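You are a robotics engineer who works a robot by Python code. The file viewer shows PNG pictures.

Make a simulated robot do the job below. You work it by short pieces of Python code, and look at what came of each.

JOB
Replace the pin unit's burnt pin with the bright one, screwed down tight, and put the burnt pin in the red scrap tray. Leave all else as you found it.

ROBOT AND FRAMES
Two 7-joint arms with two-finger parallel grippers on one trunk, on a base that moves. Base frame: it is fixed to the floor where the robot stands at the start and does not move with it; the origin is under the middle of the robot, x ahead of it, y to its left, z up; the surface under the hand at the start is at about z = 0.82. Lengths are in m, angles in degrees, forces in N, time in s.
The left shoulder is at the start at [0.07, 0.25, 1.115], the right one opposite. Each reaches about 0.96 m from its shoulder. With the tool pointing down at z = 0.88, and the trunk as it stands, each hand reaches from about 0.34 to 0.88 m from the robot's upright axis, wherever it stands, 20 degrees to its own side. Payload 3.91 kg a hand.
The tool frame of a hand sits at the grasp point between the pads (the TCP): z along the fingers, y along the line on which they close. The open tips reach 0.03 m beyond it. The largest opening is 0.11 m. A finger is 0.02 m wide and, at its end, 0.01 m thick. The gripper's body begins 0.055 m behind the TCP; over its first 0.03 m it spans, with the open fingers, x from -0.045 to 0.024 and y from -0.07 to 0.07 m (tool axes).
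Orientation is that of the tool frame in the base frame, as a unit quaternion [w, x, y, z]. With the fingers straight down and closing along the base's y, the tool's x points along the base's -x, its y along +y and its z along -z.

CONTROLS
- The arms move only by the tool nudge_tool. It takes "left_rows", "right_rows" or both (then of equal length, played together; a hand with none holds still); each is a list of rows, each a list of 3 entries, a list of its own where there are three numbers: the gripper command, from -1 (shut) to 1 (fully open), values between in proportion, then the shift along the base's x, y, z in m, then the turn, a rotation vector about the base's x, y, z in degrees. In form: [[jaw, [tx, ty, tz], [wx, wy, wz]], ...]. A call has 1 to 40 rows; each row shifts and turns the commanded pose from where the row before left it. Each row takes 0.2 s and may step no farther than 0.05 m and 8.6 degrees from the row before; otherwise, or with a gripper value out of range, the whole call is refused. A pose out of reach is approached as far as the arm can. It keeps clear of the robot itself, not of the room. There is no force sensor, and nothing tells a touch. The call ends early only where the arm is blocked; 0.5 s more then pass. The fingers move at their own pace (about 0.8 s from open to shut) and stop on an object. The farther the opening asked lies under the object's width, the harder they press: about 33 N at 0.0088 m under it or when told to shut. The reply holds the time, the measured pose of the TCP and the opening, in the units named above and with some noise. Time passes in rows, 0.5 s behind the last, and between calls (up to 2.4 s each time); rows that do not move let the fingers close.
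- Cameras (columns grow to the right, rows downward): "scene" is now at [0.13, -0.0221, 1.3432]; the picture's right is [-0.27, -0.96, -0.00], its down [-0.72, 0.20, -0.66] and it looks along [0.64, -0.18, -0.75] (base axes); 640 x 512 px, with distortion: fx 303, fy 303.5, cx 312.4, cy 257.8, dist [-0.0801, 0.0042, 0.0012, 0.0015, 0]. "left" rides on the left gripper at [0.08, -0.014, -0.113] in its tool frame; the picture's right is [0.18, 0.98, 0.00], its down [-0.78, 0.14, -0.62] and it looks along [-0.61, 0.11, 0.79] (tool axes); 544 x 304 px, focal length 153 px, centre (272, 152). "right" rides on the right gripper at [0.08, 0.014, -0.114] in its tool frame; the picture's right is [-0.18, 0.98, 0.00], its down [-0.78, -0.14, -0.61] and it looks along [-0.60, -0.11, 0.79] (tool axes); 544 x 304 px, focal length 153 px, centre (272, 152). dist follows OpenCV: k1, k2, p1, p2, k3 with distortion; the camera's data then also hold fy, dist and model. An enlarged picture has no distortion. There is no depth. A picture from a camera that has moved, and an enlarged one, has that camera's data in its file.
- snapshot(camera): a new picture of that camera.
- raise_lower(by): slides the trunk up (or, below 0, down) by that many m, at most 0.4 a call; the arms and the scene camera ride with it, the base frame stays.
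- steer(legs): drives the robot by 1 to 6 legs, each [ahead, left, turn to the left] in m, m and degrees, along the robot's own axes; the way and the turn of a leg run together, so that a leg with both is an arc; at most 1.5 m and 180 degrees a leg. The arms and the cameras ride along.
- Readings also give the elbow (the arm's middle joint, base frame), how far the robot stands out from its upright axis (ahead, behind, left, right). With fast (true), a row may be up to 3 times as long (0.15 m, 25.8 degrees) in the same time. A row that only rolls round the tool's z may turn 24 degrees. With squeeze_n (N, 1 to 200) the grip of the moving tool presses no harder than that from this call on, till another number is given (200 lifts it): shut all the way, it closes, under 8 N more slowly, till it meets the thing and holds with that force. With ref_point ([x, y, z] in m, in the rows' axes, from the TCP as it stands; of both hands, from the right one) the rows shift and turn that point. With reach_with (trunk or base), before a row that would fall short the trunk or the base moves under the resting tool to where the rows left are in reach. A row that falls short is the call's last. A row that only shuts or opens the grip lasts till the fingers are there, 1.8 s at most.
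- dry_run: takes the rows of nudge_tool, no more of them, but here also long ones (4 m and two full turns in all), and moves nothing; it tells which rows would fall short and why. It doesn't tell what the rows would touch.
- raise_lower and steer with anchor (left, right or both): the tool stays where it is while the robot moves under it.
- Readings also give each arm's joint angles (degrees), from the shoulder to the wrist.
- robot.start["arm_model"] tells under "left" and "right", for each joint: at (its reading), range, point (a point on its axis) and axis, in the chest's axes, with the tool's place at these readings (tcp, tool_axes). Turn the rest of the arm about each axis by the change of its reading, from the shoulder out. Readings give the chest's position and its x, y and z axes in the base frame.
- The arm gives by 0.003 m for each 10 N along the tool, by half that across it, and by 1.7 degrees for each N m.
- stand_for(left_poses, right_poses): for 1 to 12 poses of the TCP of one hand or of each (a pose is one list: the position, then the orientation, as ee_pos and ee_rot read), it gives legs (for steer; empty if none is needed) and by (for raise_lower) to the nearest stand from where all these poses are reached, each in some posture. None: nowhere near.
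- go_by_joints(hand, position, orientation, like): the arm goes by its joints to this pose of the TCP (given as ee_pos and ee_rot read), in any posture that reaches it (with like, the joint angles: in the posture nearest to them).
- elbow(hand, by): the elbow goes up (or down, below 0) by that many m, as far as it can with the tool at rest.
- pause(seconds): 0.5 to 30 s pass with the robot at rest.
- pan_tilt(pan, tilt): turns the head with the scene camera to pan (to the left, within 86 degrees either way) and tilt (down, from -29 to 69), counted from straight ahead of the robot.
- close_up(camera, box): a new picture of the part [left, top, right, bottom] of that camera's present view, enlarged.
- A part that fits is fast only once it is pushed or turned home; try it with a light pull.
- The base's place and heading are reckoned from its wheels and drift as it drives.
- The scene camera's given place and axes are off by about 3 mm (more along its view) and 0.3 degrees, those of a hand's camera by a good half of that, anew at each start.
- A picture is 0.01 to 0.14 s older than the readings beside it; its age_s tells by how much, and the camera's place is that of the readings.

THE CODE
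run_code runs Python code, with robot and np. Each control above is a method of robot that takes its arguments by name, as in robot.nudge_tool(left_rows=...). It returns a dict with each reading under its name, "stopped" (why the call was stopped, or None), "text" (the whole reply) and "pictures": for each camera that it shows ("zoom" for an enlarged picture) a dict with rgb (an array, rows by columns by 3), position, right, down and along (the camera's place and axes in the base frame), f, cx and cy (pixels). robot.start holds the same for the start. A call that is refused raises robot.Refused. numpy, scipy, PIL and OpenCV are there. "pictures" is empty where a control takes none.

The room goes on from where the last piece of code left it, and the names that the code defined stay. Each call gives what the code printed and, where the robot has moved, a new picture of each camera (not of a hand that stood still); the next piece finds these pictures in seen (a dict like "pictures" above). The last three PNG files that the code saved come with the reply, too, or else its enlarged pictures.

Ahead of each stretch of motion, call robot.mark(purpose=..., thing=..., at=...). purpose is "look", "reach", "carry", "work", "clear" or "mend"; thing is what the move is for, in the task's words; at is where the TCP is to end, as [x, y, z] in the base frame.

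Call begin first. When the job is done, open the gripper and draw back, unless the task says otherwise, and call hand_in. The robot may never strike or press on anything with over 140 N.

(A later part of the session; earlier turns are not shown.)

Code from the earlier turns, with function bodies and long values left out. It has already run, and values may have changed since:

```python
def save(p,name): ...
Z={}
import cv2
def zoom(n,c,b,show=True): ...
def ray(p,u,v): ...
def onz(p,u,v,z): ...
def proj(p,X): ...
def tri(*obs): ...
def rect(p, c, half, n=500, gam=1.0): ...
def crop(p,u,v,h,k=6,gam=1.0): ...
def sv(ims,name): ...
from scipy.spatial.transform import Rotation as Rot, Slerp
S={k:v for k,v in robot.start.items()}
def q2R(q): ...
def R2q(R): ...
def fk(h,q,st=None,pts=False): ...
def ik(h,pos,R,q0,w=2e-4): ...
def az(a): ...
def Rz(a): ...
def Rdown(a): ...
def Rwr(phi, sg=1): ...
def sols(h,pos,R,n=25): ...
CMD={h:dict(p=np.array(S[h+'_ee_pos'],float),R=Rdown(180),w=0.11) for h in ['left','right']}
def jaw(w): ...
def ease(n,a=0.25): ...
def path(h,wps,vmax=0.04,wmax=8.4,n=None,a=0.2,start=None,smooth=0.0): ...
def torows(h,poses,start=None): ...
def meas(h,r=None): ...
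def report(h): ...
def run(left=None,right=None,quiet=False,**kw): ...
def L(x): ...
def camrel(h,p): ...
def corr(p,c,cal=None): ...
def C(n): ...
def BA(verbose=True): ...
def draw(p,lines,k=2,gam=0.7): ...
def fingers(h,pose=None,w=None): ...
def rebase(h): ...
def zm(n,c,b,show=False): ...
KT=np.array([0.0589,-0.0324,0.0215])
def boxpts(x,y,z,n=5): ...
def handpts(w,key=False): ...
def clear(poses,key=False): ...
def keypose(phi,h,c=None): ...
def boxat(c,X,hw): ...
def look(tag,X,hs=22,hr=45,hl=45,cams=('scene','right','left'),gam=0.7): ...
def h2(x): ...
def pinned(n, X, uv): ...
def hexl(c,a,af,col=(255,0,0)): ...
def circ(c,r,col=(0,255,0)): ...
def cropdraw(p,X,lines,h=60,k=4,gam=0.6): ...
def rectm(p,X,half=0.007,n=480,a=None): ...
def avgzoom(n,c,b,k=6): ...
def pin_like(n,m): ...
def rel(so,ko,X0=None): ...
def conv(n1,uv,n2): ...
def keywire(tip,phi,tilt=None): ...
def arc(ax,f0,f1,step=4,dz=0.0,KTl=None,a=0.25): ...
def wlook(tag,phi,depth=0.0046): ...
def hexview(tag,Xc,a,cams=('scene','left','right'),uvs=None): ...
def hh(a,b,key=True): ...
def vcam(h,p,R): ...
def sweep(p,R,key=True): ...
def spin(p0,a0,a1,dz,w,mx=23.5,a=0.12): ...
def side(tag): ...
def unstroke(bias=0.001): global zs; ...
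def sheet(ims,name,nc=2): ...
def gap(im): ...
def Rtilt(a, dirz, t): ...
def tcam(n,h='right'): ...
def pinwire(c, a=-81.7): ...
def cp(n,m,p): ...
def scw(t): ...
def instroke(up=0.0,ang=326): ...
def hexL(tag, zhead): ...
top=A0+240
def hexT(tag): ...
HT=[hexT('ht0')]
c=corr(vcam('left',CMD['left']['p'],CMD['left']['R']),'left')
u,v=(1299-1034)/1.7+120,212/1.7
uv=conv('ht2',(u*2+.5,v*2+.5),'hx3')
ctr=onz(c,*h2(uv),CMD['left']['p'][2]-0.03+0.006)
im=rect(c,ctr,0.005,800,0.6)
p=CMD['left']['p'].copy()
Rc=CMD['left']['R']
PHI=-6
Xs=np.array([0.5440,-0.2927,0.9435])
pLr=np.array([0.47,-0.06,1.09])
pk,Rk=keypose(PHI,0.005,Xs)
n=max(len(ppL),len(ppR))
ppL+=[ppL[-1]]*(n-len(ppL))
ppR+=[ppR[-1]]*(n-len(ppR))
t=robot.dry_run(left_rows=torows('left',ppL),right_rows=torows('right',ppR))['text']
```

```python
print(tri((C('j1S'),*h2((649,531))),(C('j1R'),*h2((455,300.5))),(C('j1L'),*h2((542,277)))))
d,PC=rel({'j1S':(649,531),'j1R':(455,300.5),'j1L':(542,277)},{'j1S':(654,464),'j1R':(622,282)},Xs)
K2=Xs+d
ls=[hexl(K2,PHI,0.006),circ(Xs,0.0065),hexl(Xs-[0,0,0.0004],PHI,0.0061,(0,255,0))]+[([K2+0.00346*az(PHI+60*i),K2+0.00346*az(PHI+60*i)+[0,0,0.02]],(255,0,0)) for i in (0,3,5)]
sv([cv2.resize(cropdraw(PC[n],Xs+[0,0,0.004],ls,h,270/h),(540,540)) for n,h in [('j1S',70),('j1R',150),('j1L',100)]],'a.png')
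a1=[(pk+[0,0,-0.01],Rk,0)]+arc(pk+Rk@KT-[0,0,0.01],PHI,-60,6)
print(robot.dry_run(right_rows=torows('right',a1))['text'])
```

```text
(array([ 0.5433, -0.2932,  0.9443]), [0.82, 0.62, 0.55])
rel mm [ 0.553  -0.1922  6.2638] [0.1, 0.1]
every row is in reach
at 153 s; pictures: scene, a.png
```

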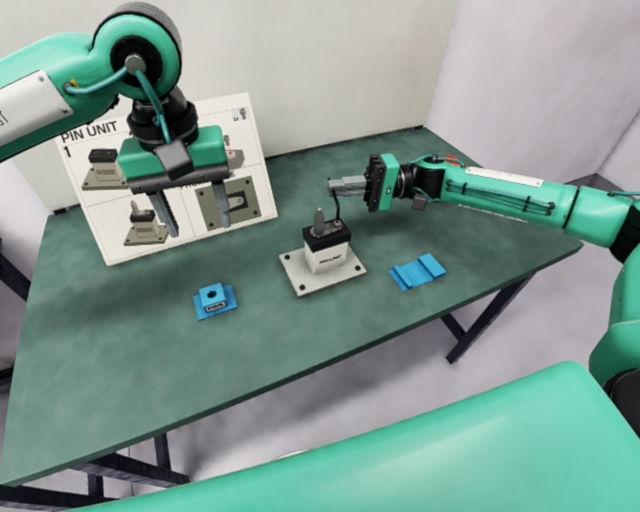

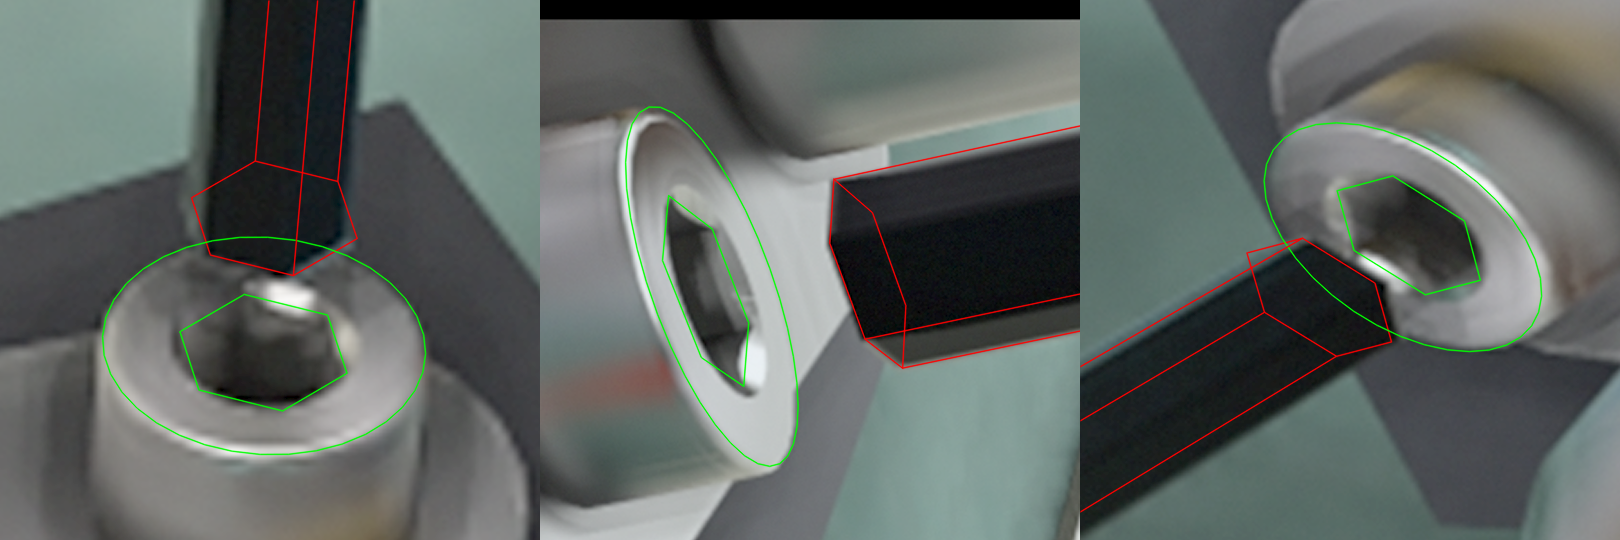

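```python
p2=CMD['right']['p']-[0.00048,-0.00012,0]
robot.mark(purpose='carry',thing='hex key',at=L(p2+[0,0,-0.0113]))
r=run(right=[(p2+[0,0,-z],Rk,0) for z in (0.0015,0.004,0.006,0.008,0.010,0.0113)])
look('j2',Xs+[0,0,0.008],hs=12,hr=40,hl=22,cams=('right',))
zm('v0','scene',boxat('scene',Xs+[0.02,-0.015,0.02],32));zm('v0R','right',[190,40,330,140])
print(conv('j1R',(622,282),'j2R'))
SOFF=PC['j1S']['position']-C('j1S')['position']
def vlook(tag,phi,depth=0.005):
    if tag not in Z: zm(tag,'scene',boxat('scene',Xs+[0.02,-0.015,0.02],32));zm(tag+'R','right',[190,40,330,140])
    p=C(tag);p['position']=p['position']+SOFF
    sv([draw(p,keywire(Xs-[0,0,depth],phi)+[circ(Xs,0.0065)])],'a.png')
    sv([draw(C('v0R'),[],1,0.6),draw(C(tag+'R'),[],1,0.6)],'b.png')
    fp,fR=fk('right',S['right_joint angles'],S)
    print('fk-cmd tool mm',CMD['right']['R'].T@(fp-CMD['right']['p'])*1000,'deg',Rot.from_matrix(fR@CMD['right']['R'].T).as_rotvec(degrees=True),'chest',S['chest axes'][2],Z[tag]['position'])
vlook('v0',PHI)
```

```text
t 154.2 rows 6 chest [0.0035, -0.1015, 1.1182] [0.0015, -0.1027, 0.1]
right pos [ 0.6005 -0.3195  0.9735] err mm [0.65 0.62 3.9 ] deg [ 0.36  0.63 -0.16] w 0.0059 q [74.9, 61.9, -91.0, 95.1, 3.1, 51.0, 162.7]
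(np.float64(388.22595762021206), np.float64(304.45941902433333))
fk-cmd tool mm [3.1455 6.0103 1.0714] deg [ 0.312   0.4765 -0.1137] chest [0.0034, -0.001, 1.0] [ 0.1297 -0.1222  1.3478]
at 154 s; pictures: scene, right, j2R.png, a.png, b.png
```

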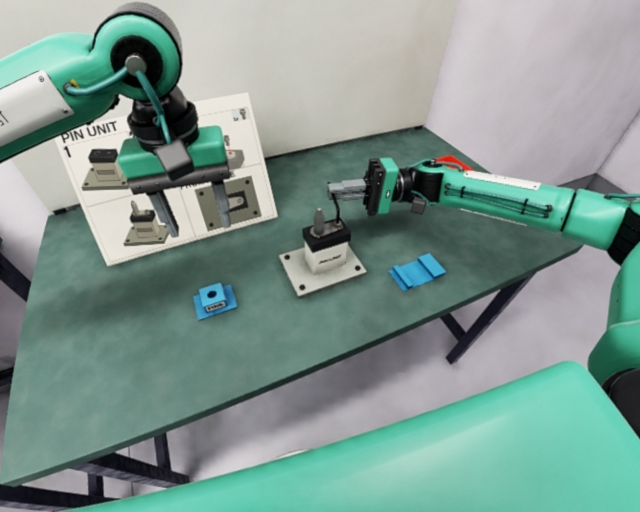

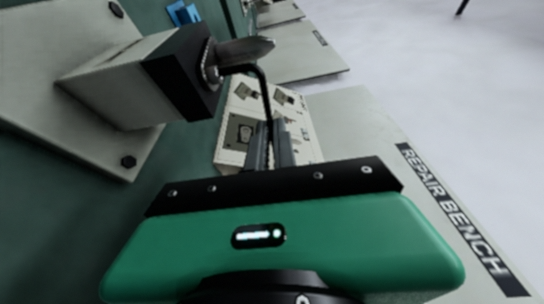

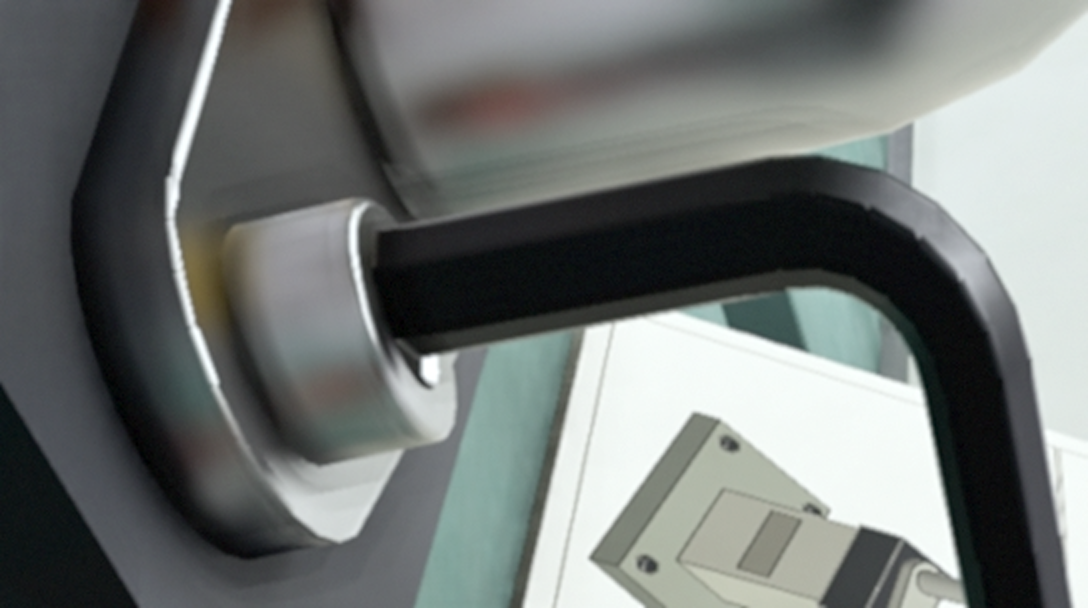

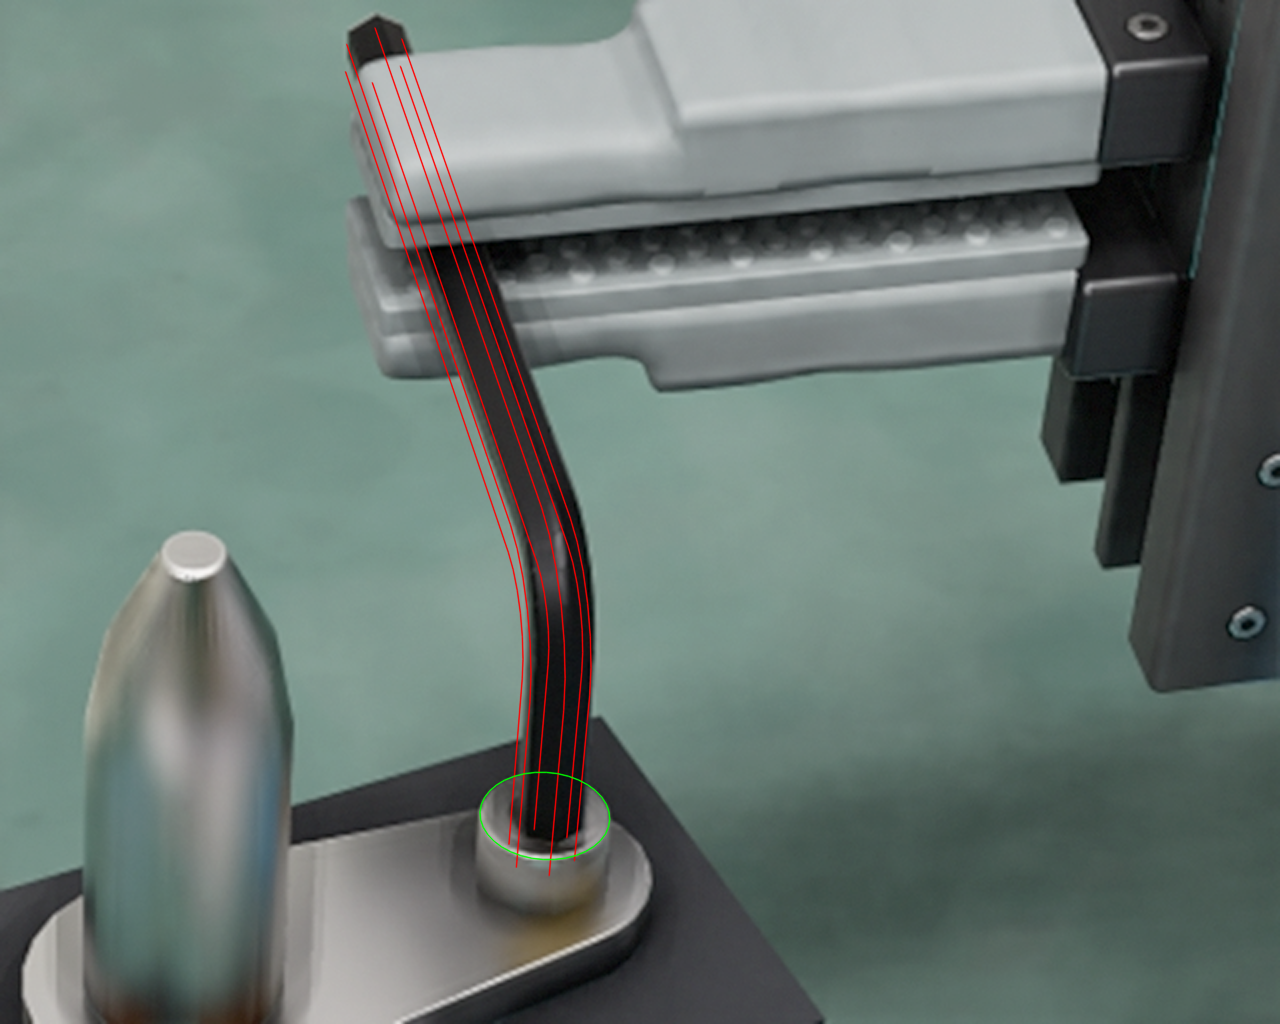

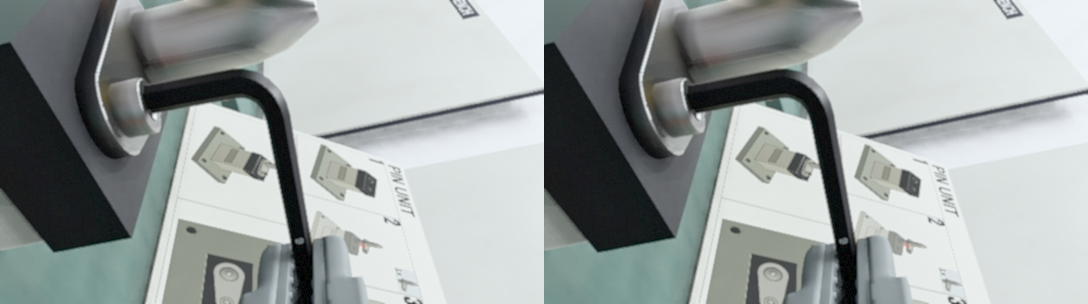

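```python
p3=p2+[0,0,-0.0052]
robot.mark(purpose='mend',thing='hex key',at=L(p3))
r=run(right=[(p2+[0,0,-0.008],Rk,0),(p3,Rk,0),(p3,Rk,0)])
look('j3',Xs+[0,0,0.002],hs=12,hr=24,hl=22)
```

```text
t 155.1 rows 3 chest [0.004, -0.1017, 1.118] [0.0014, -0.1026, 0.1]
right pos [ 0.6    -0.3198  0.9755] err mm [ 0.15  0.32 -0.2 ] deg [ 0.07 -0.17 -0.16] w 0.0058 q [75.3, 62.1, -91.0, 95.4, 2.6, 50.8, 162.6]
at 155 s; pictures: scene, j3S.png, j3R.png, j3L.png
```

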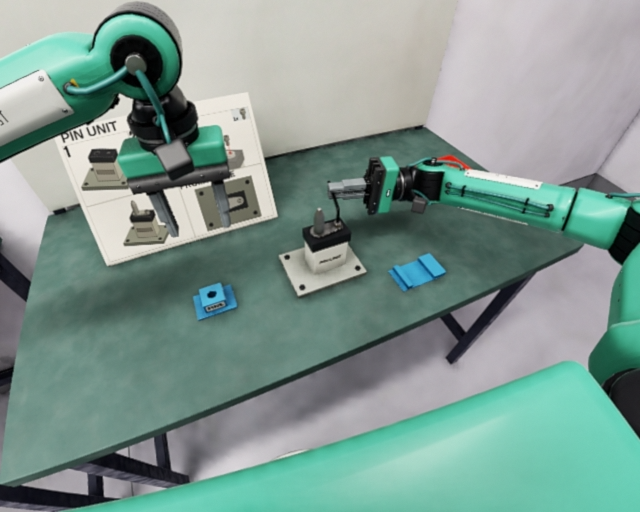

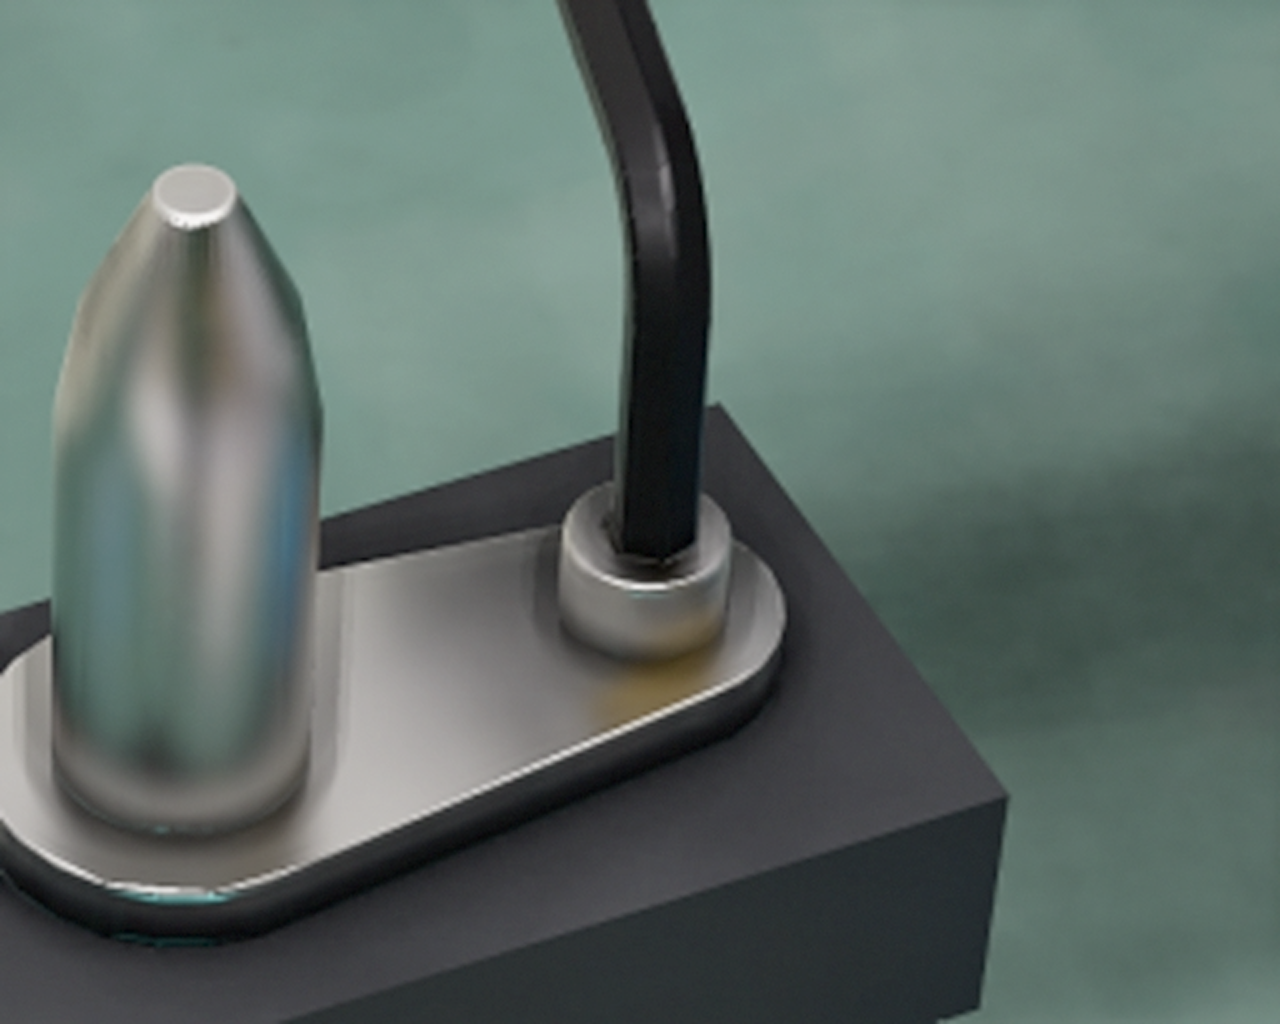

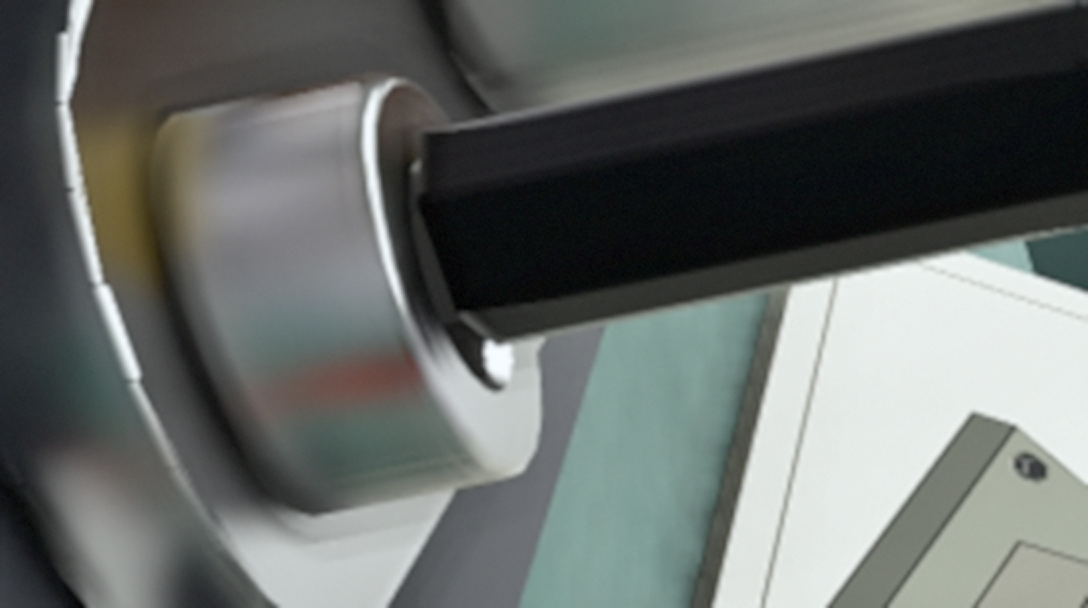

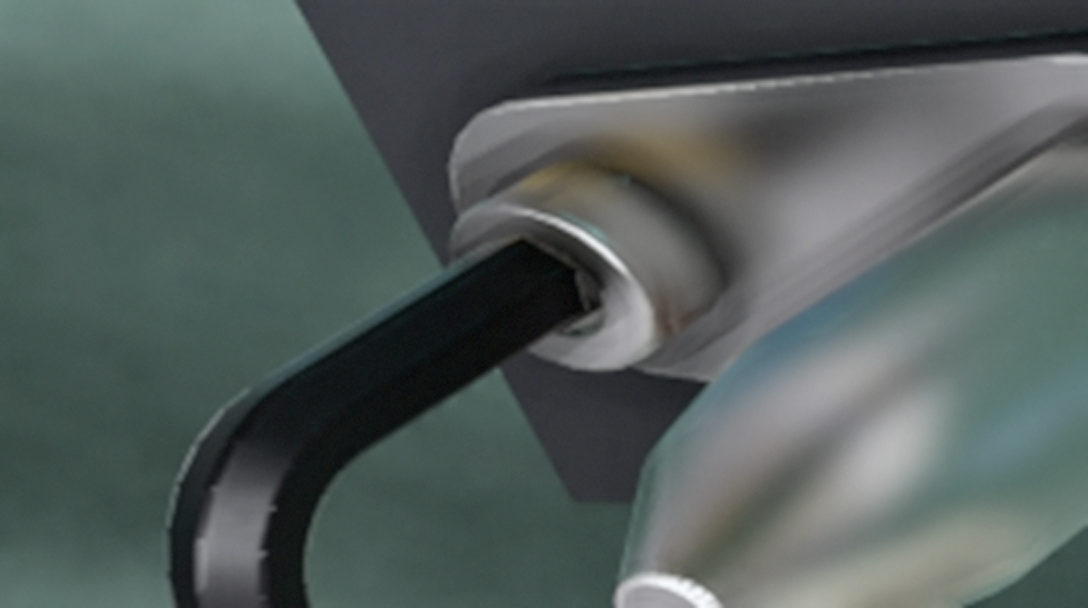

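```python
print(conv('j1R',(622,282),'j3R'))
d,PC=rel({'j3S':(647,529),'j3R':(460,273),'j3L':(547,290)},{'j3S':(658,530),'j3R':(462,237.5)},Xs)
p4=p3-[d[0],d[1],0]
robot.mark(purpose='mend',thing='hex key',at=L(p4+[0,0,-0.0056]))
r=run(right=[(p4,Rk,0),(p4,Rk,0)])
look('j4',Xs+[0,0,0.002],hs=12,hr=24,hl=22)
```

```text
(np.float64(464.4000000000001), np.float64(237.0))
rel mm [-1.174  -0.4618  0.7544] [0.04, 0.04]
t 155.5 rows 2 chest [0.004, -0.1017, 1.1181] [0.0014, -0.1026, 0.1]
right pos [ 0.6009 -0.3193  0.9763] err mm [-0.12  0.36  0.6 ] deg [ 0.07 -0.17  0.  ] w 0.0058 q [75.3, 61.9, -91.0, 95.1, 2.7, 51.0, 162.7]
at 156 s; pictures: scene, j4S.png, j4R.png, j4L.png
```

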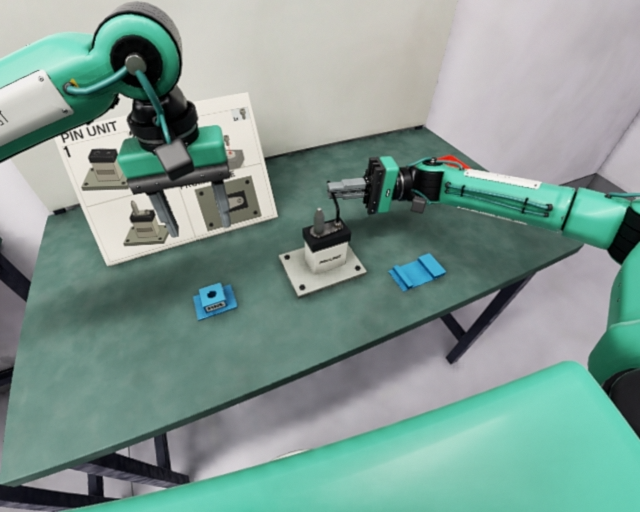

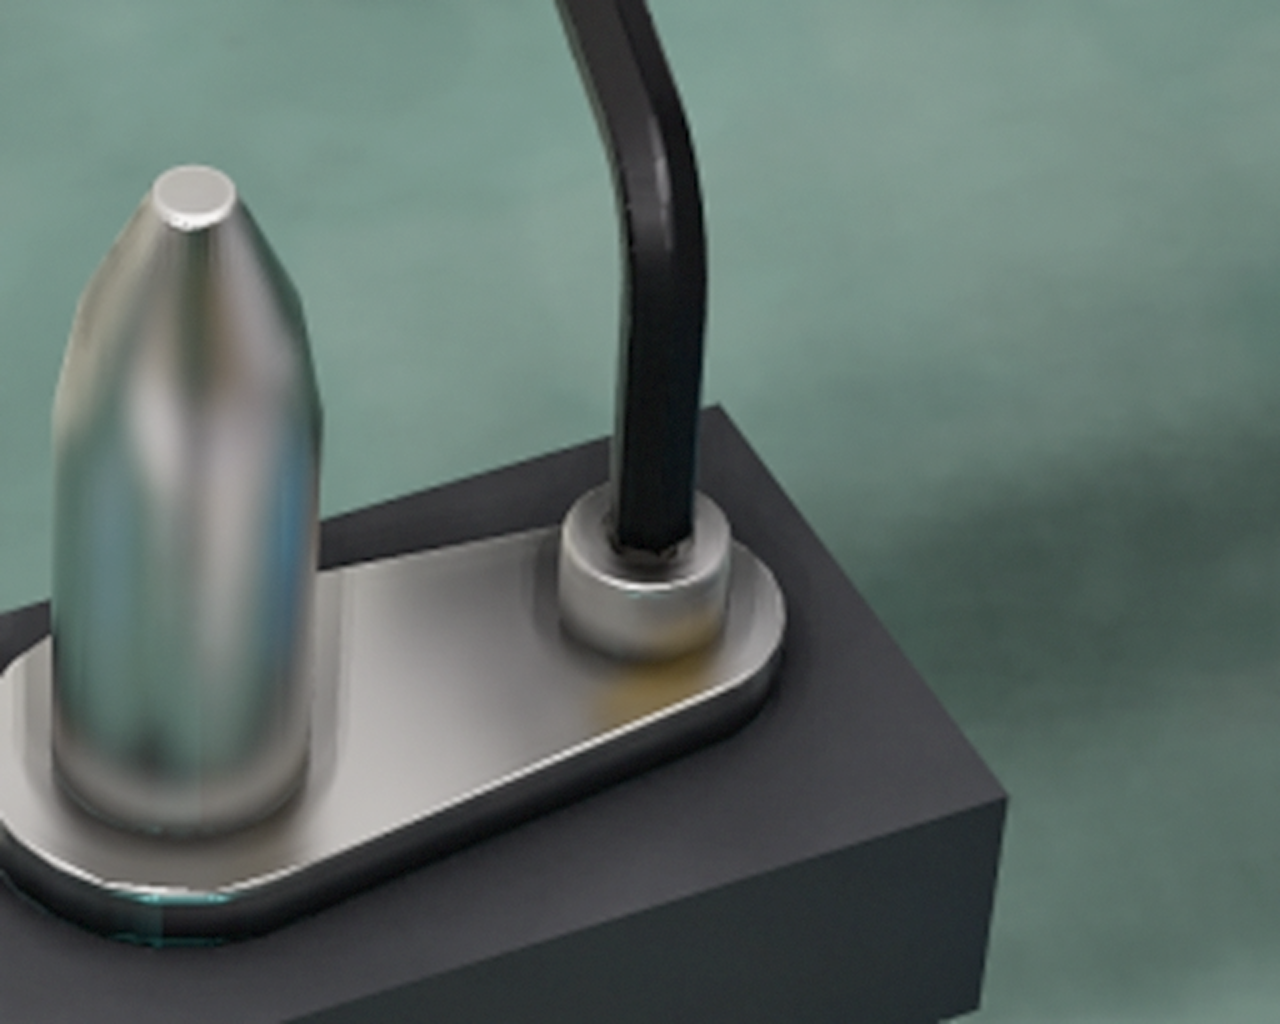

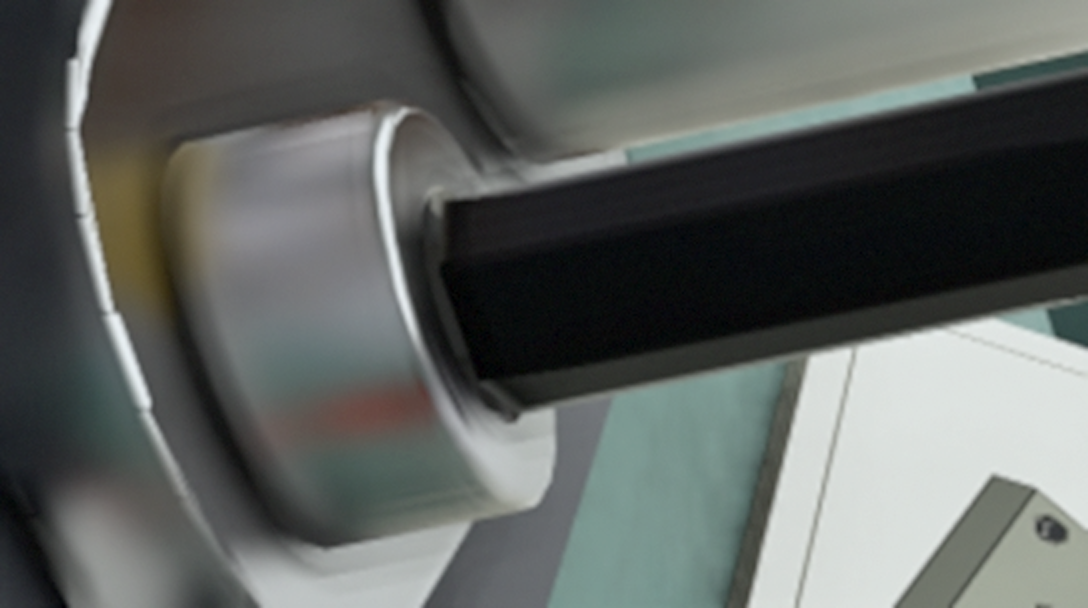

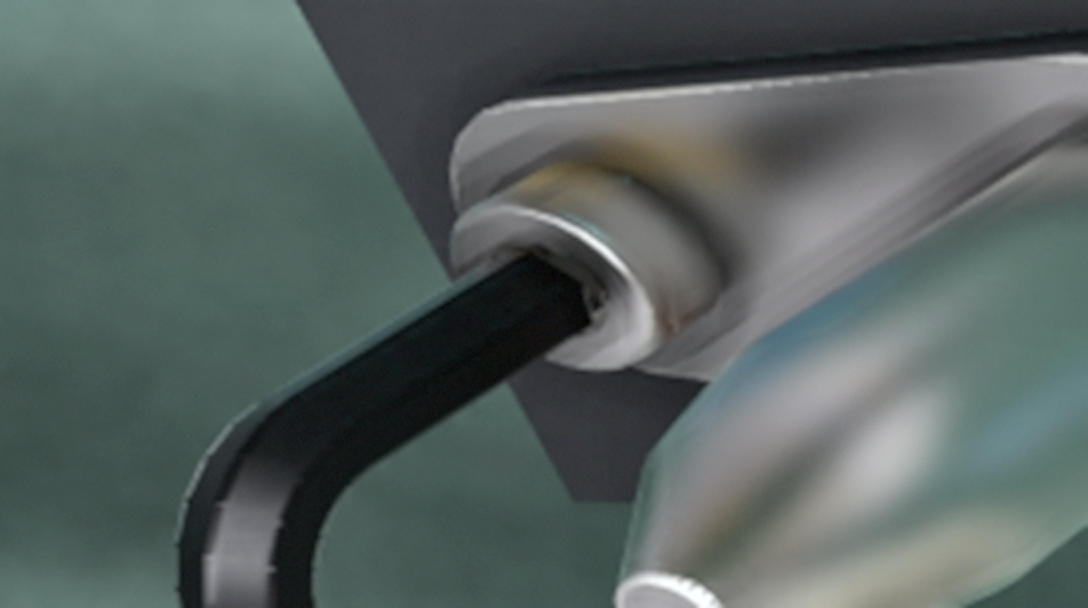

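```python
d,PC=rel({'j4S':(647,529),'j4R':(474,304),'j4L':(547,290)},{'j4S':(652,519),'j4R':(483.5,306)},Xs)
p5=p4-[d[0],d[1],0]
robot.mark(purpose='carry',thing='hex key',at=L(p5+[0,0,-0.0055]))
r=run(right=[(p5+[0,0,-z],Rk,0) for z in (0.0002,0.001,0.0025,0.0042,0.0055)])
look('j5',Xs+[0,0,0.008],hs=12,hr=40,hl=22,cams=('right',));print(conv('j4R',(483.5,306),'j5R'))
zm('v0R','right',[190,40,330,140]);vlook('v1',PHI)
```

```text
rel mm [ 0.1327 -0.4608  0.5894] [0.17, 0.17]
t 156.9 rows 5 chest [0.0038, -0.1018, 1.1181] [0.0014, -0.1027, 0.1]
right pos [ 0.6017 -0.3196  0.9719] err mm [ 0.81 -0.4   1.7 ] deg [0.01 0.16 0.16] w 0.0058 q [74.8, 61.6, -91.0, 94.8, 2.7, 51.1, 162.2]
(np.float64(318.84591919897537), np.float64(318.89943532425195))
fk-cmd tool mm [3.075  2.8018 1.0369] deg [-0.0245 -0.1284  0.0761] chest [0.0037, -0.0012, 1.0] [ 0.1301 -0.1225  1.3476]
at 157 s; pictures: scene, right, j5R.png, a.png, b.png
```

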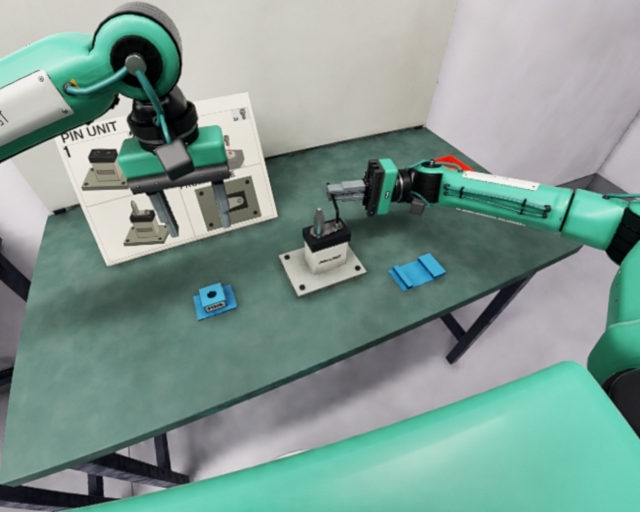

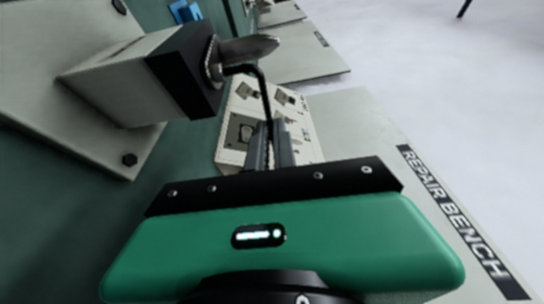

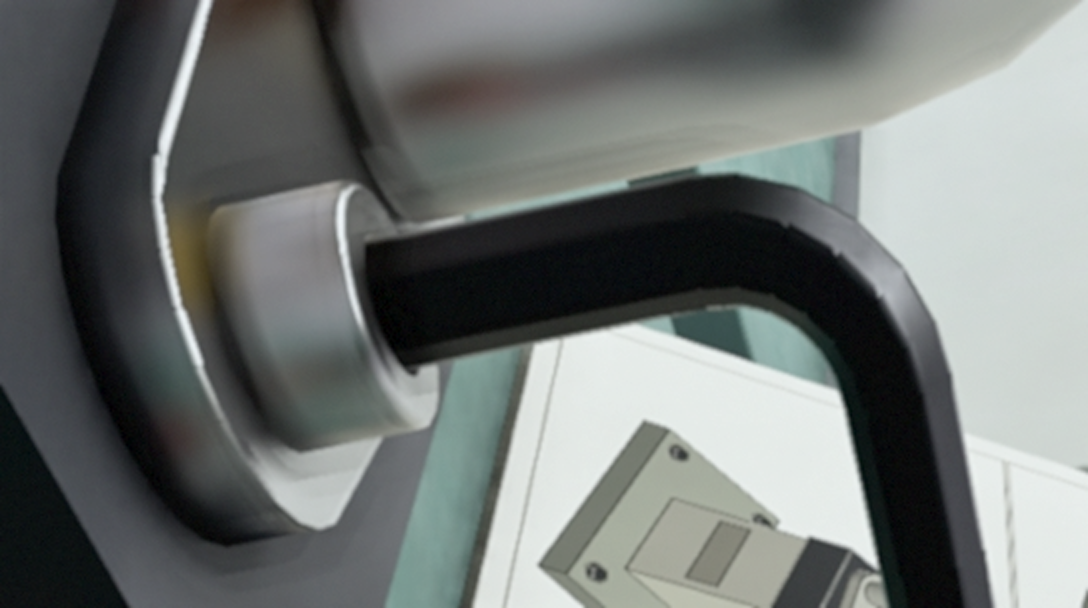

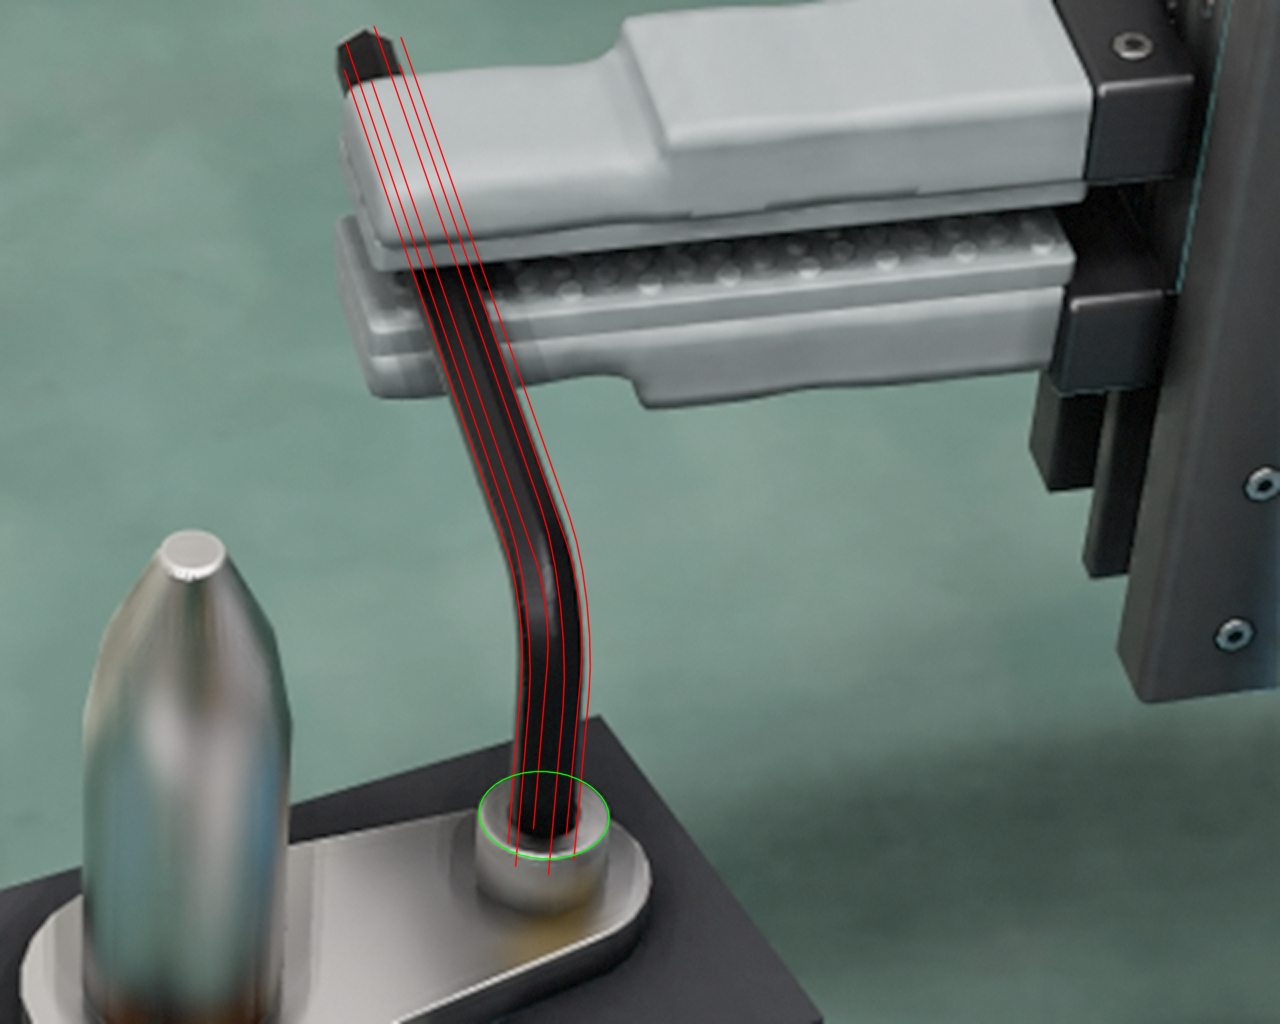

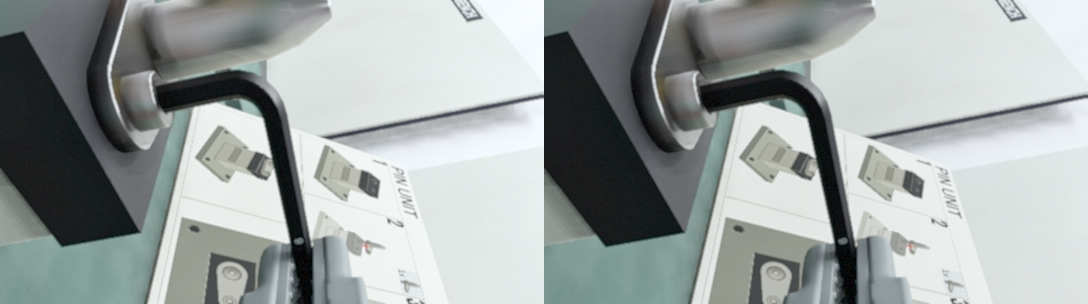

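```python
AX2=CMD['right']['p']+CMD['right']['R']@KT
robot.mark(purpose='work',thing='screw',at=L(arc(AX2,PHI,-30)[-1][0]))
r=run(right=arc(AX2,PHI,-14,2,dz=-0.0005));AX2=AX2+[0,0,-0.0005]
vlook('v2',-14)
```

```text
t 158.0 rows 4 chest [0.0037, -0.1017, 1.1181] [0.0015, -0.1026, 0.2]
right pos [ 0.5966 -0.3256  0.971 ] err mm [0.09 1.17 1.3 ] deg [-0.07  0.09  0.1 ] w 0.0058 q [72.7, 65.4, -89.5, 100.3, 5.5, 41.8, 159.4]
fk-cmd tool mm [2.7081 2.7086 0.3195] deg [-0.1594 -0.0179  0.0773] chest [0.0036, -0.0011, 1.0] [ 0.13   -0.1223  1.3476]
at 158 s; pictures: scene, right, a.png, b.png
```

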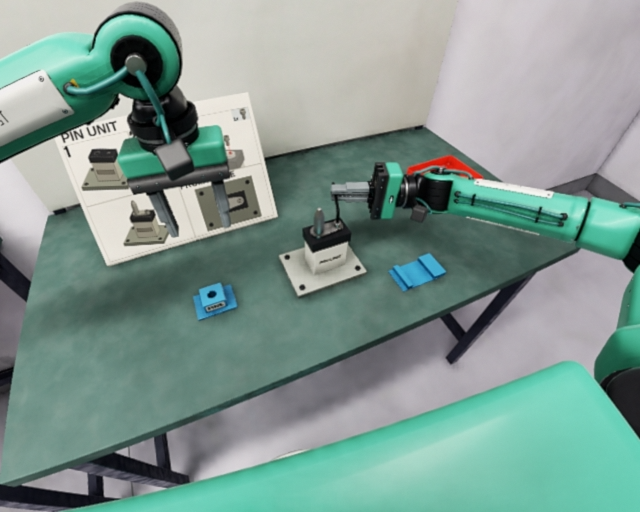

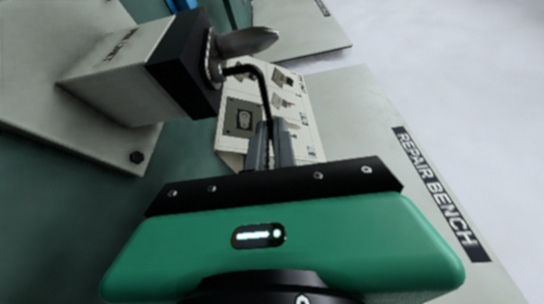

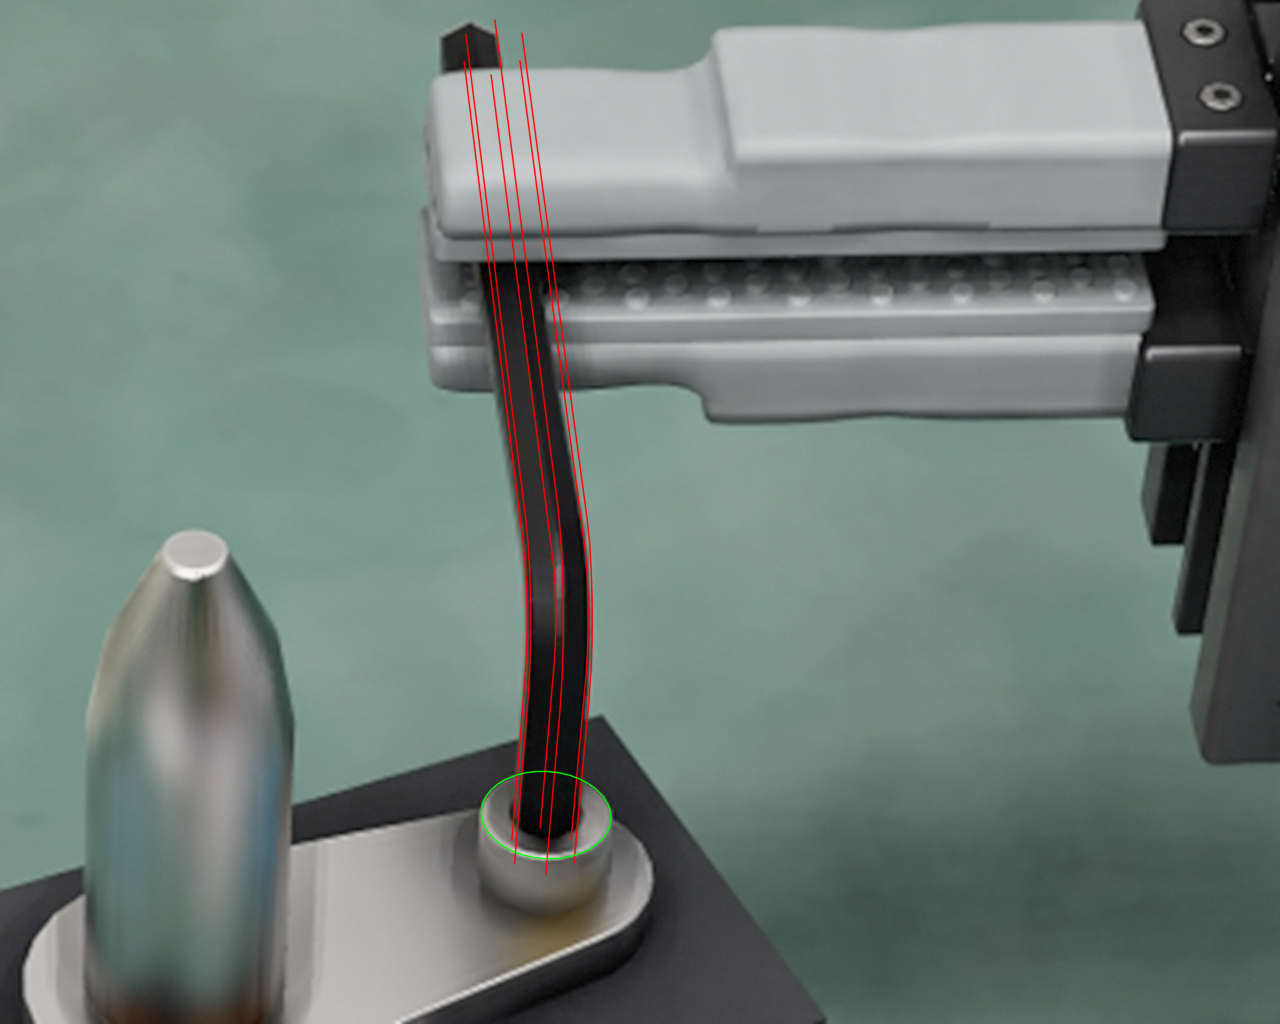

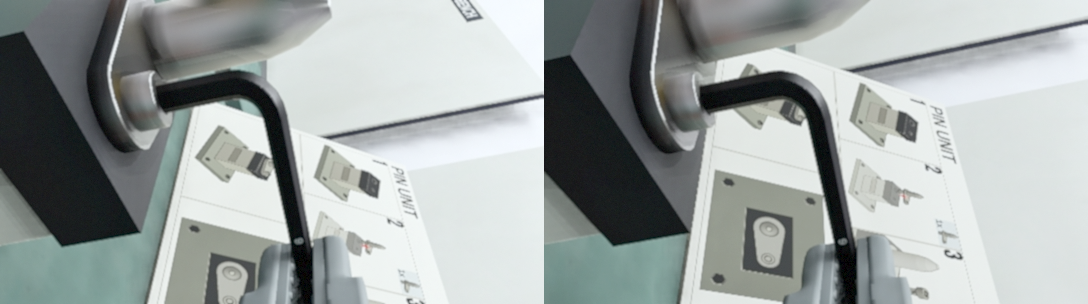

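```python
r=run(right=arc(AX2,-14,-22,2))
vlook('v3',-22)
```

```text
t 159.0 rows 4 chest [0.0048, -0.1009, 1.1197] [0.0015, -0.1026, 0.2]
right pos [ 0.5908 -0.3317  0.971 ] err mm [-0.32  1.96  1.3 ] deg [ 0.13 -0.19 -0.02] w 0.0058 q [68.9, 68.7, -86.4, 105.9, 10.3, 32.2, 154.1]
fk-cmd tool mm [2.0942 3.8241 1.8288] deg [ 0.0395 -0.193  -0.0471] chest [0.0033, -0.001, 1.0] [ 0.1296 -0.1221  1.3477]
at 159 s; pictures: scene, right, a.png, b.png
```

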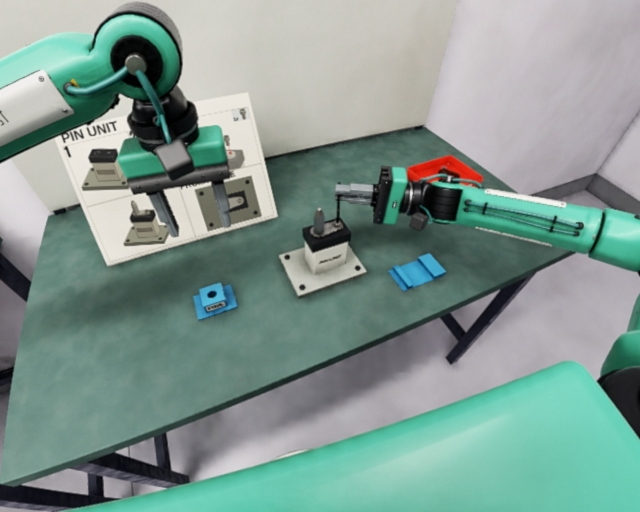

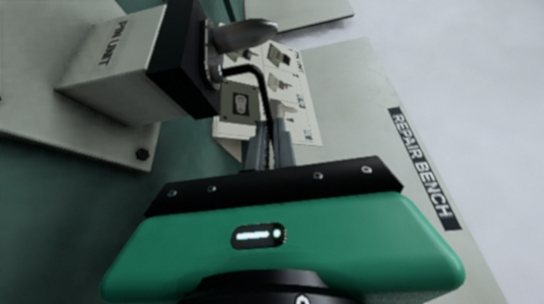

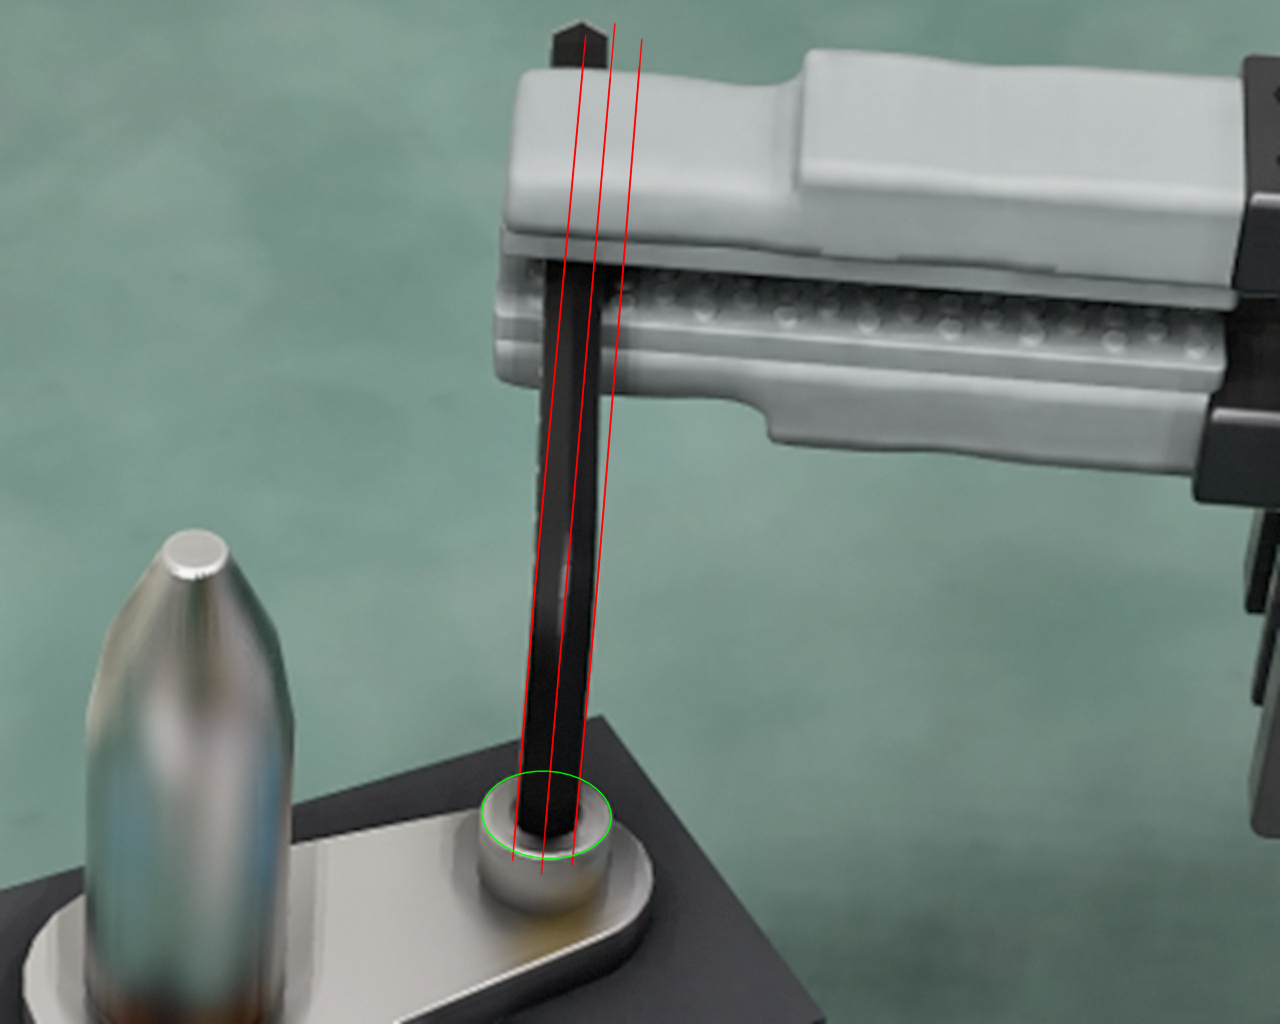

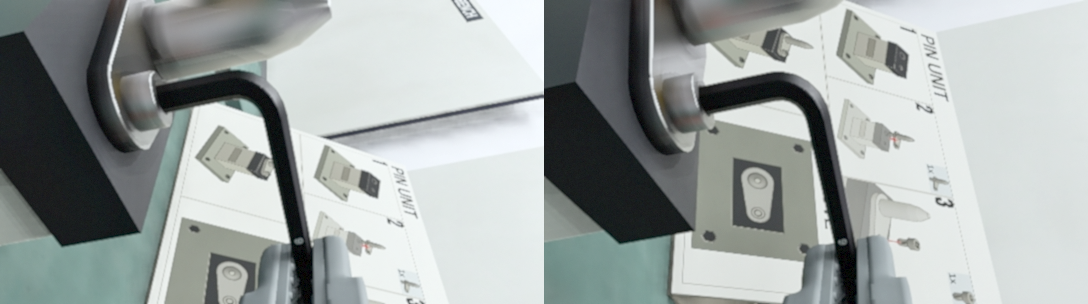

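```python
r=run(right=arc(AX2,-22,-29,2))
vlook('v4',-29)
```

```text
t 160.1 rows 4 chest [0.0049, -0.1008, 1.1197] [0.0014, -0.1026, 0.1]
right pos [ 0.5854 -0.3374  0.9714] err mm [-0.25  1.62  1.7 ] deg [ 0.22 -0.14  0.08] w 0.0058 q [63.8, 71.1, -81.7, 110.6, 16.6, 24.2, 147.1]
fk-cmd tool mm [2.3879 4.3118 1.8156] deg [ 0.1963 -0.3812  0.1356] chest [0.0034, -0.0008, 1.0] [ 0.1297 -0.122   1.3477]
at 160 s; pictures: scene, right, a.png, b.png
```

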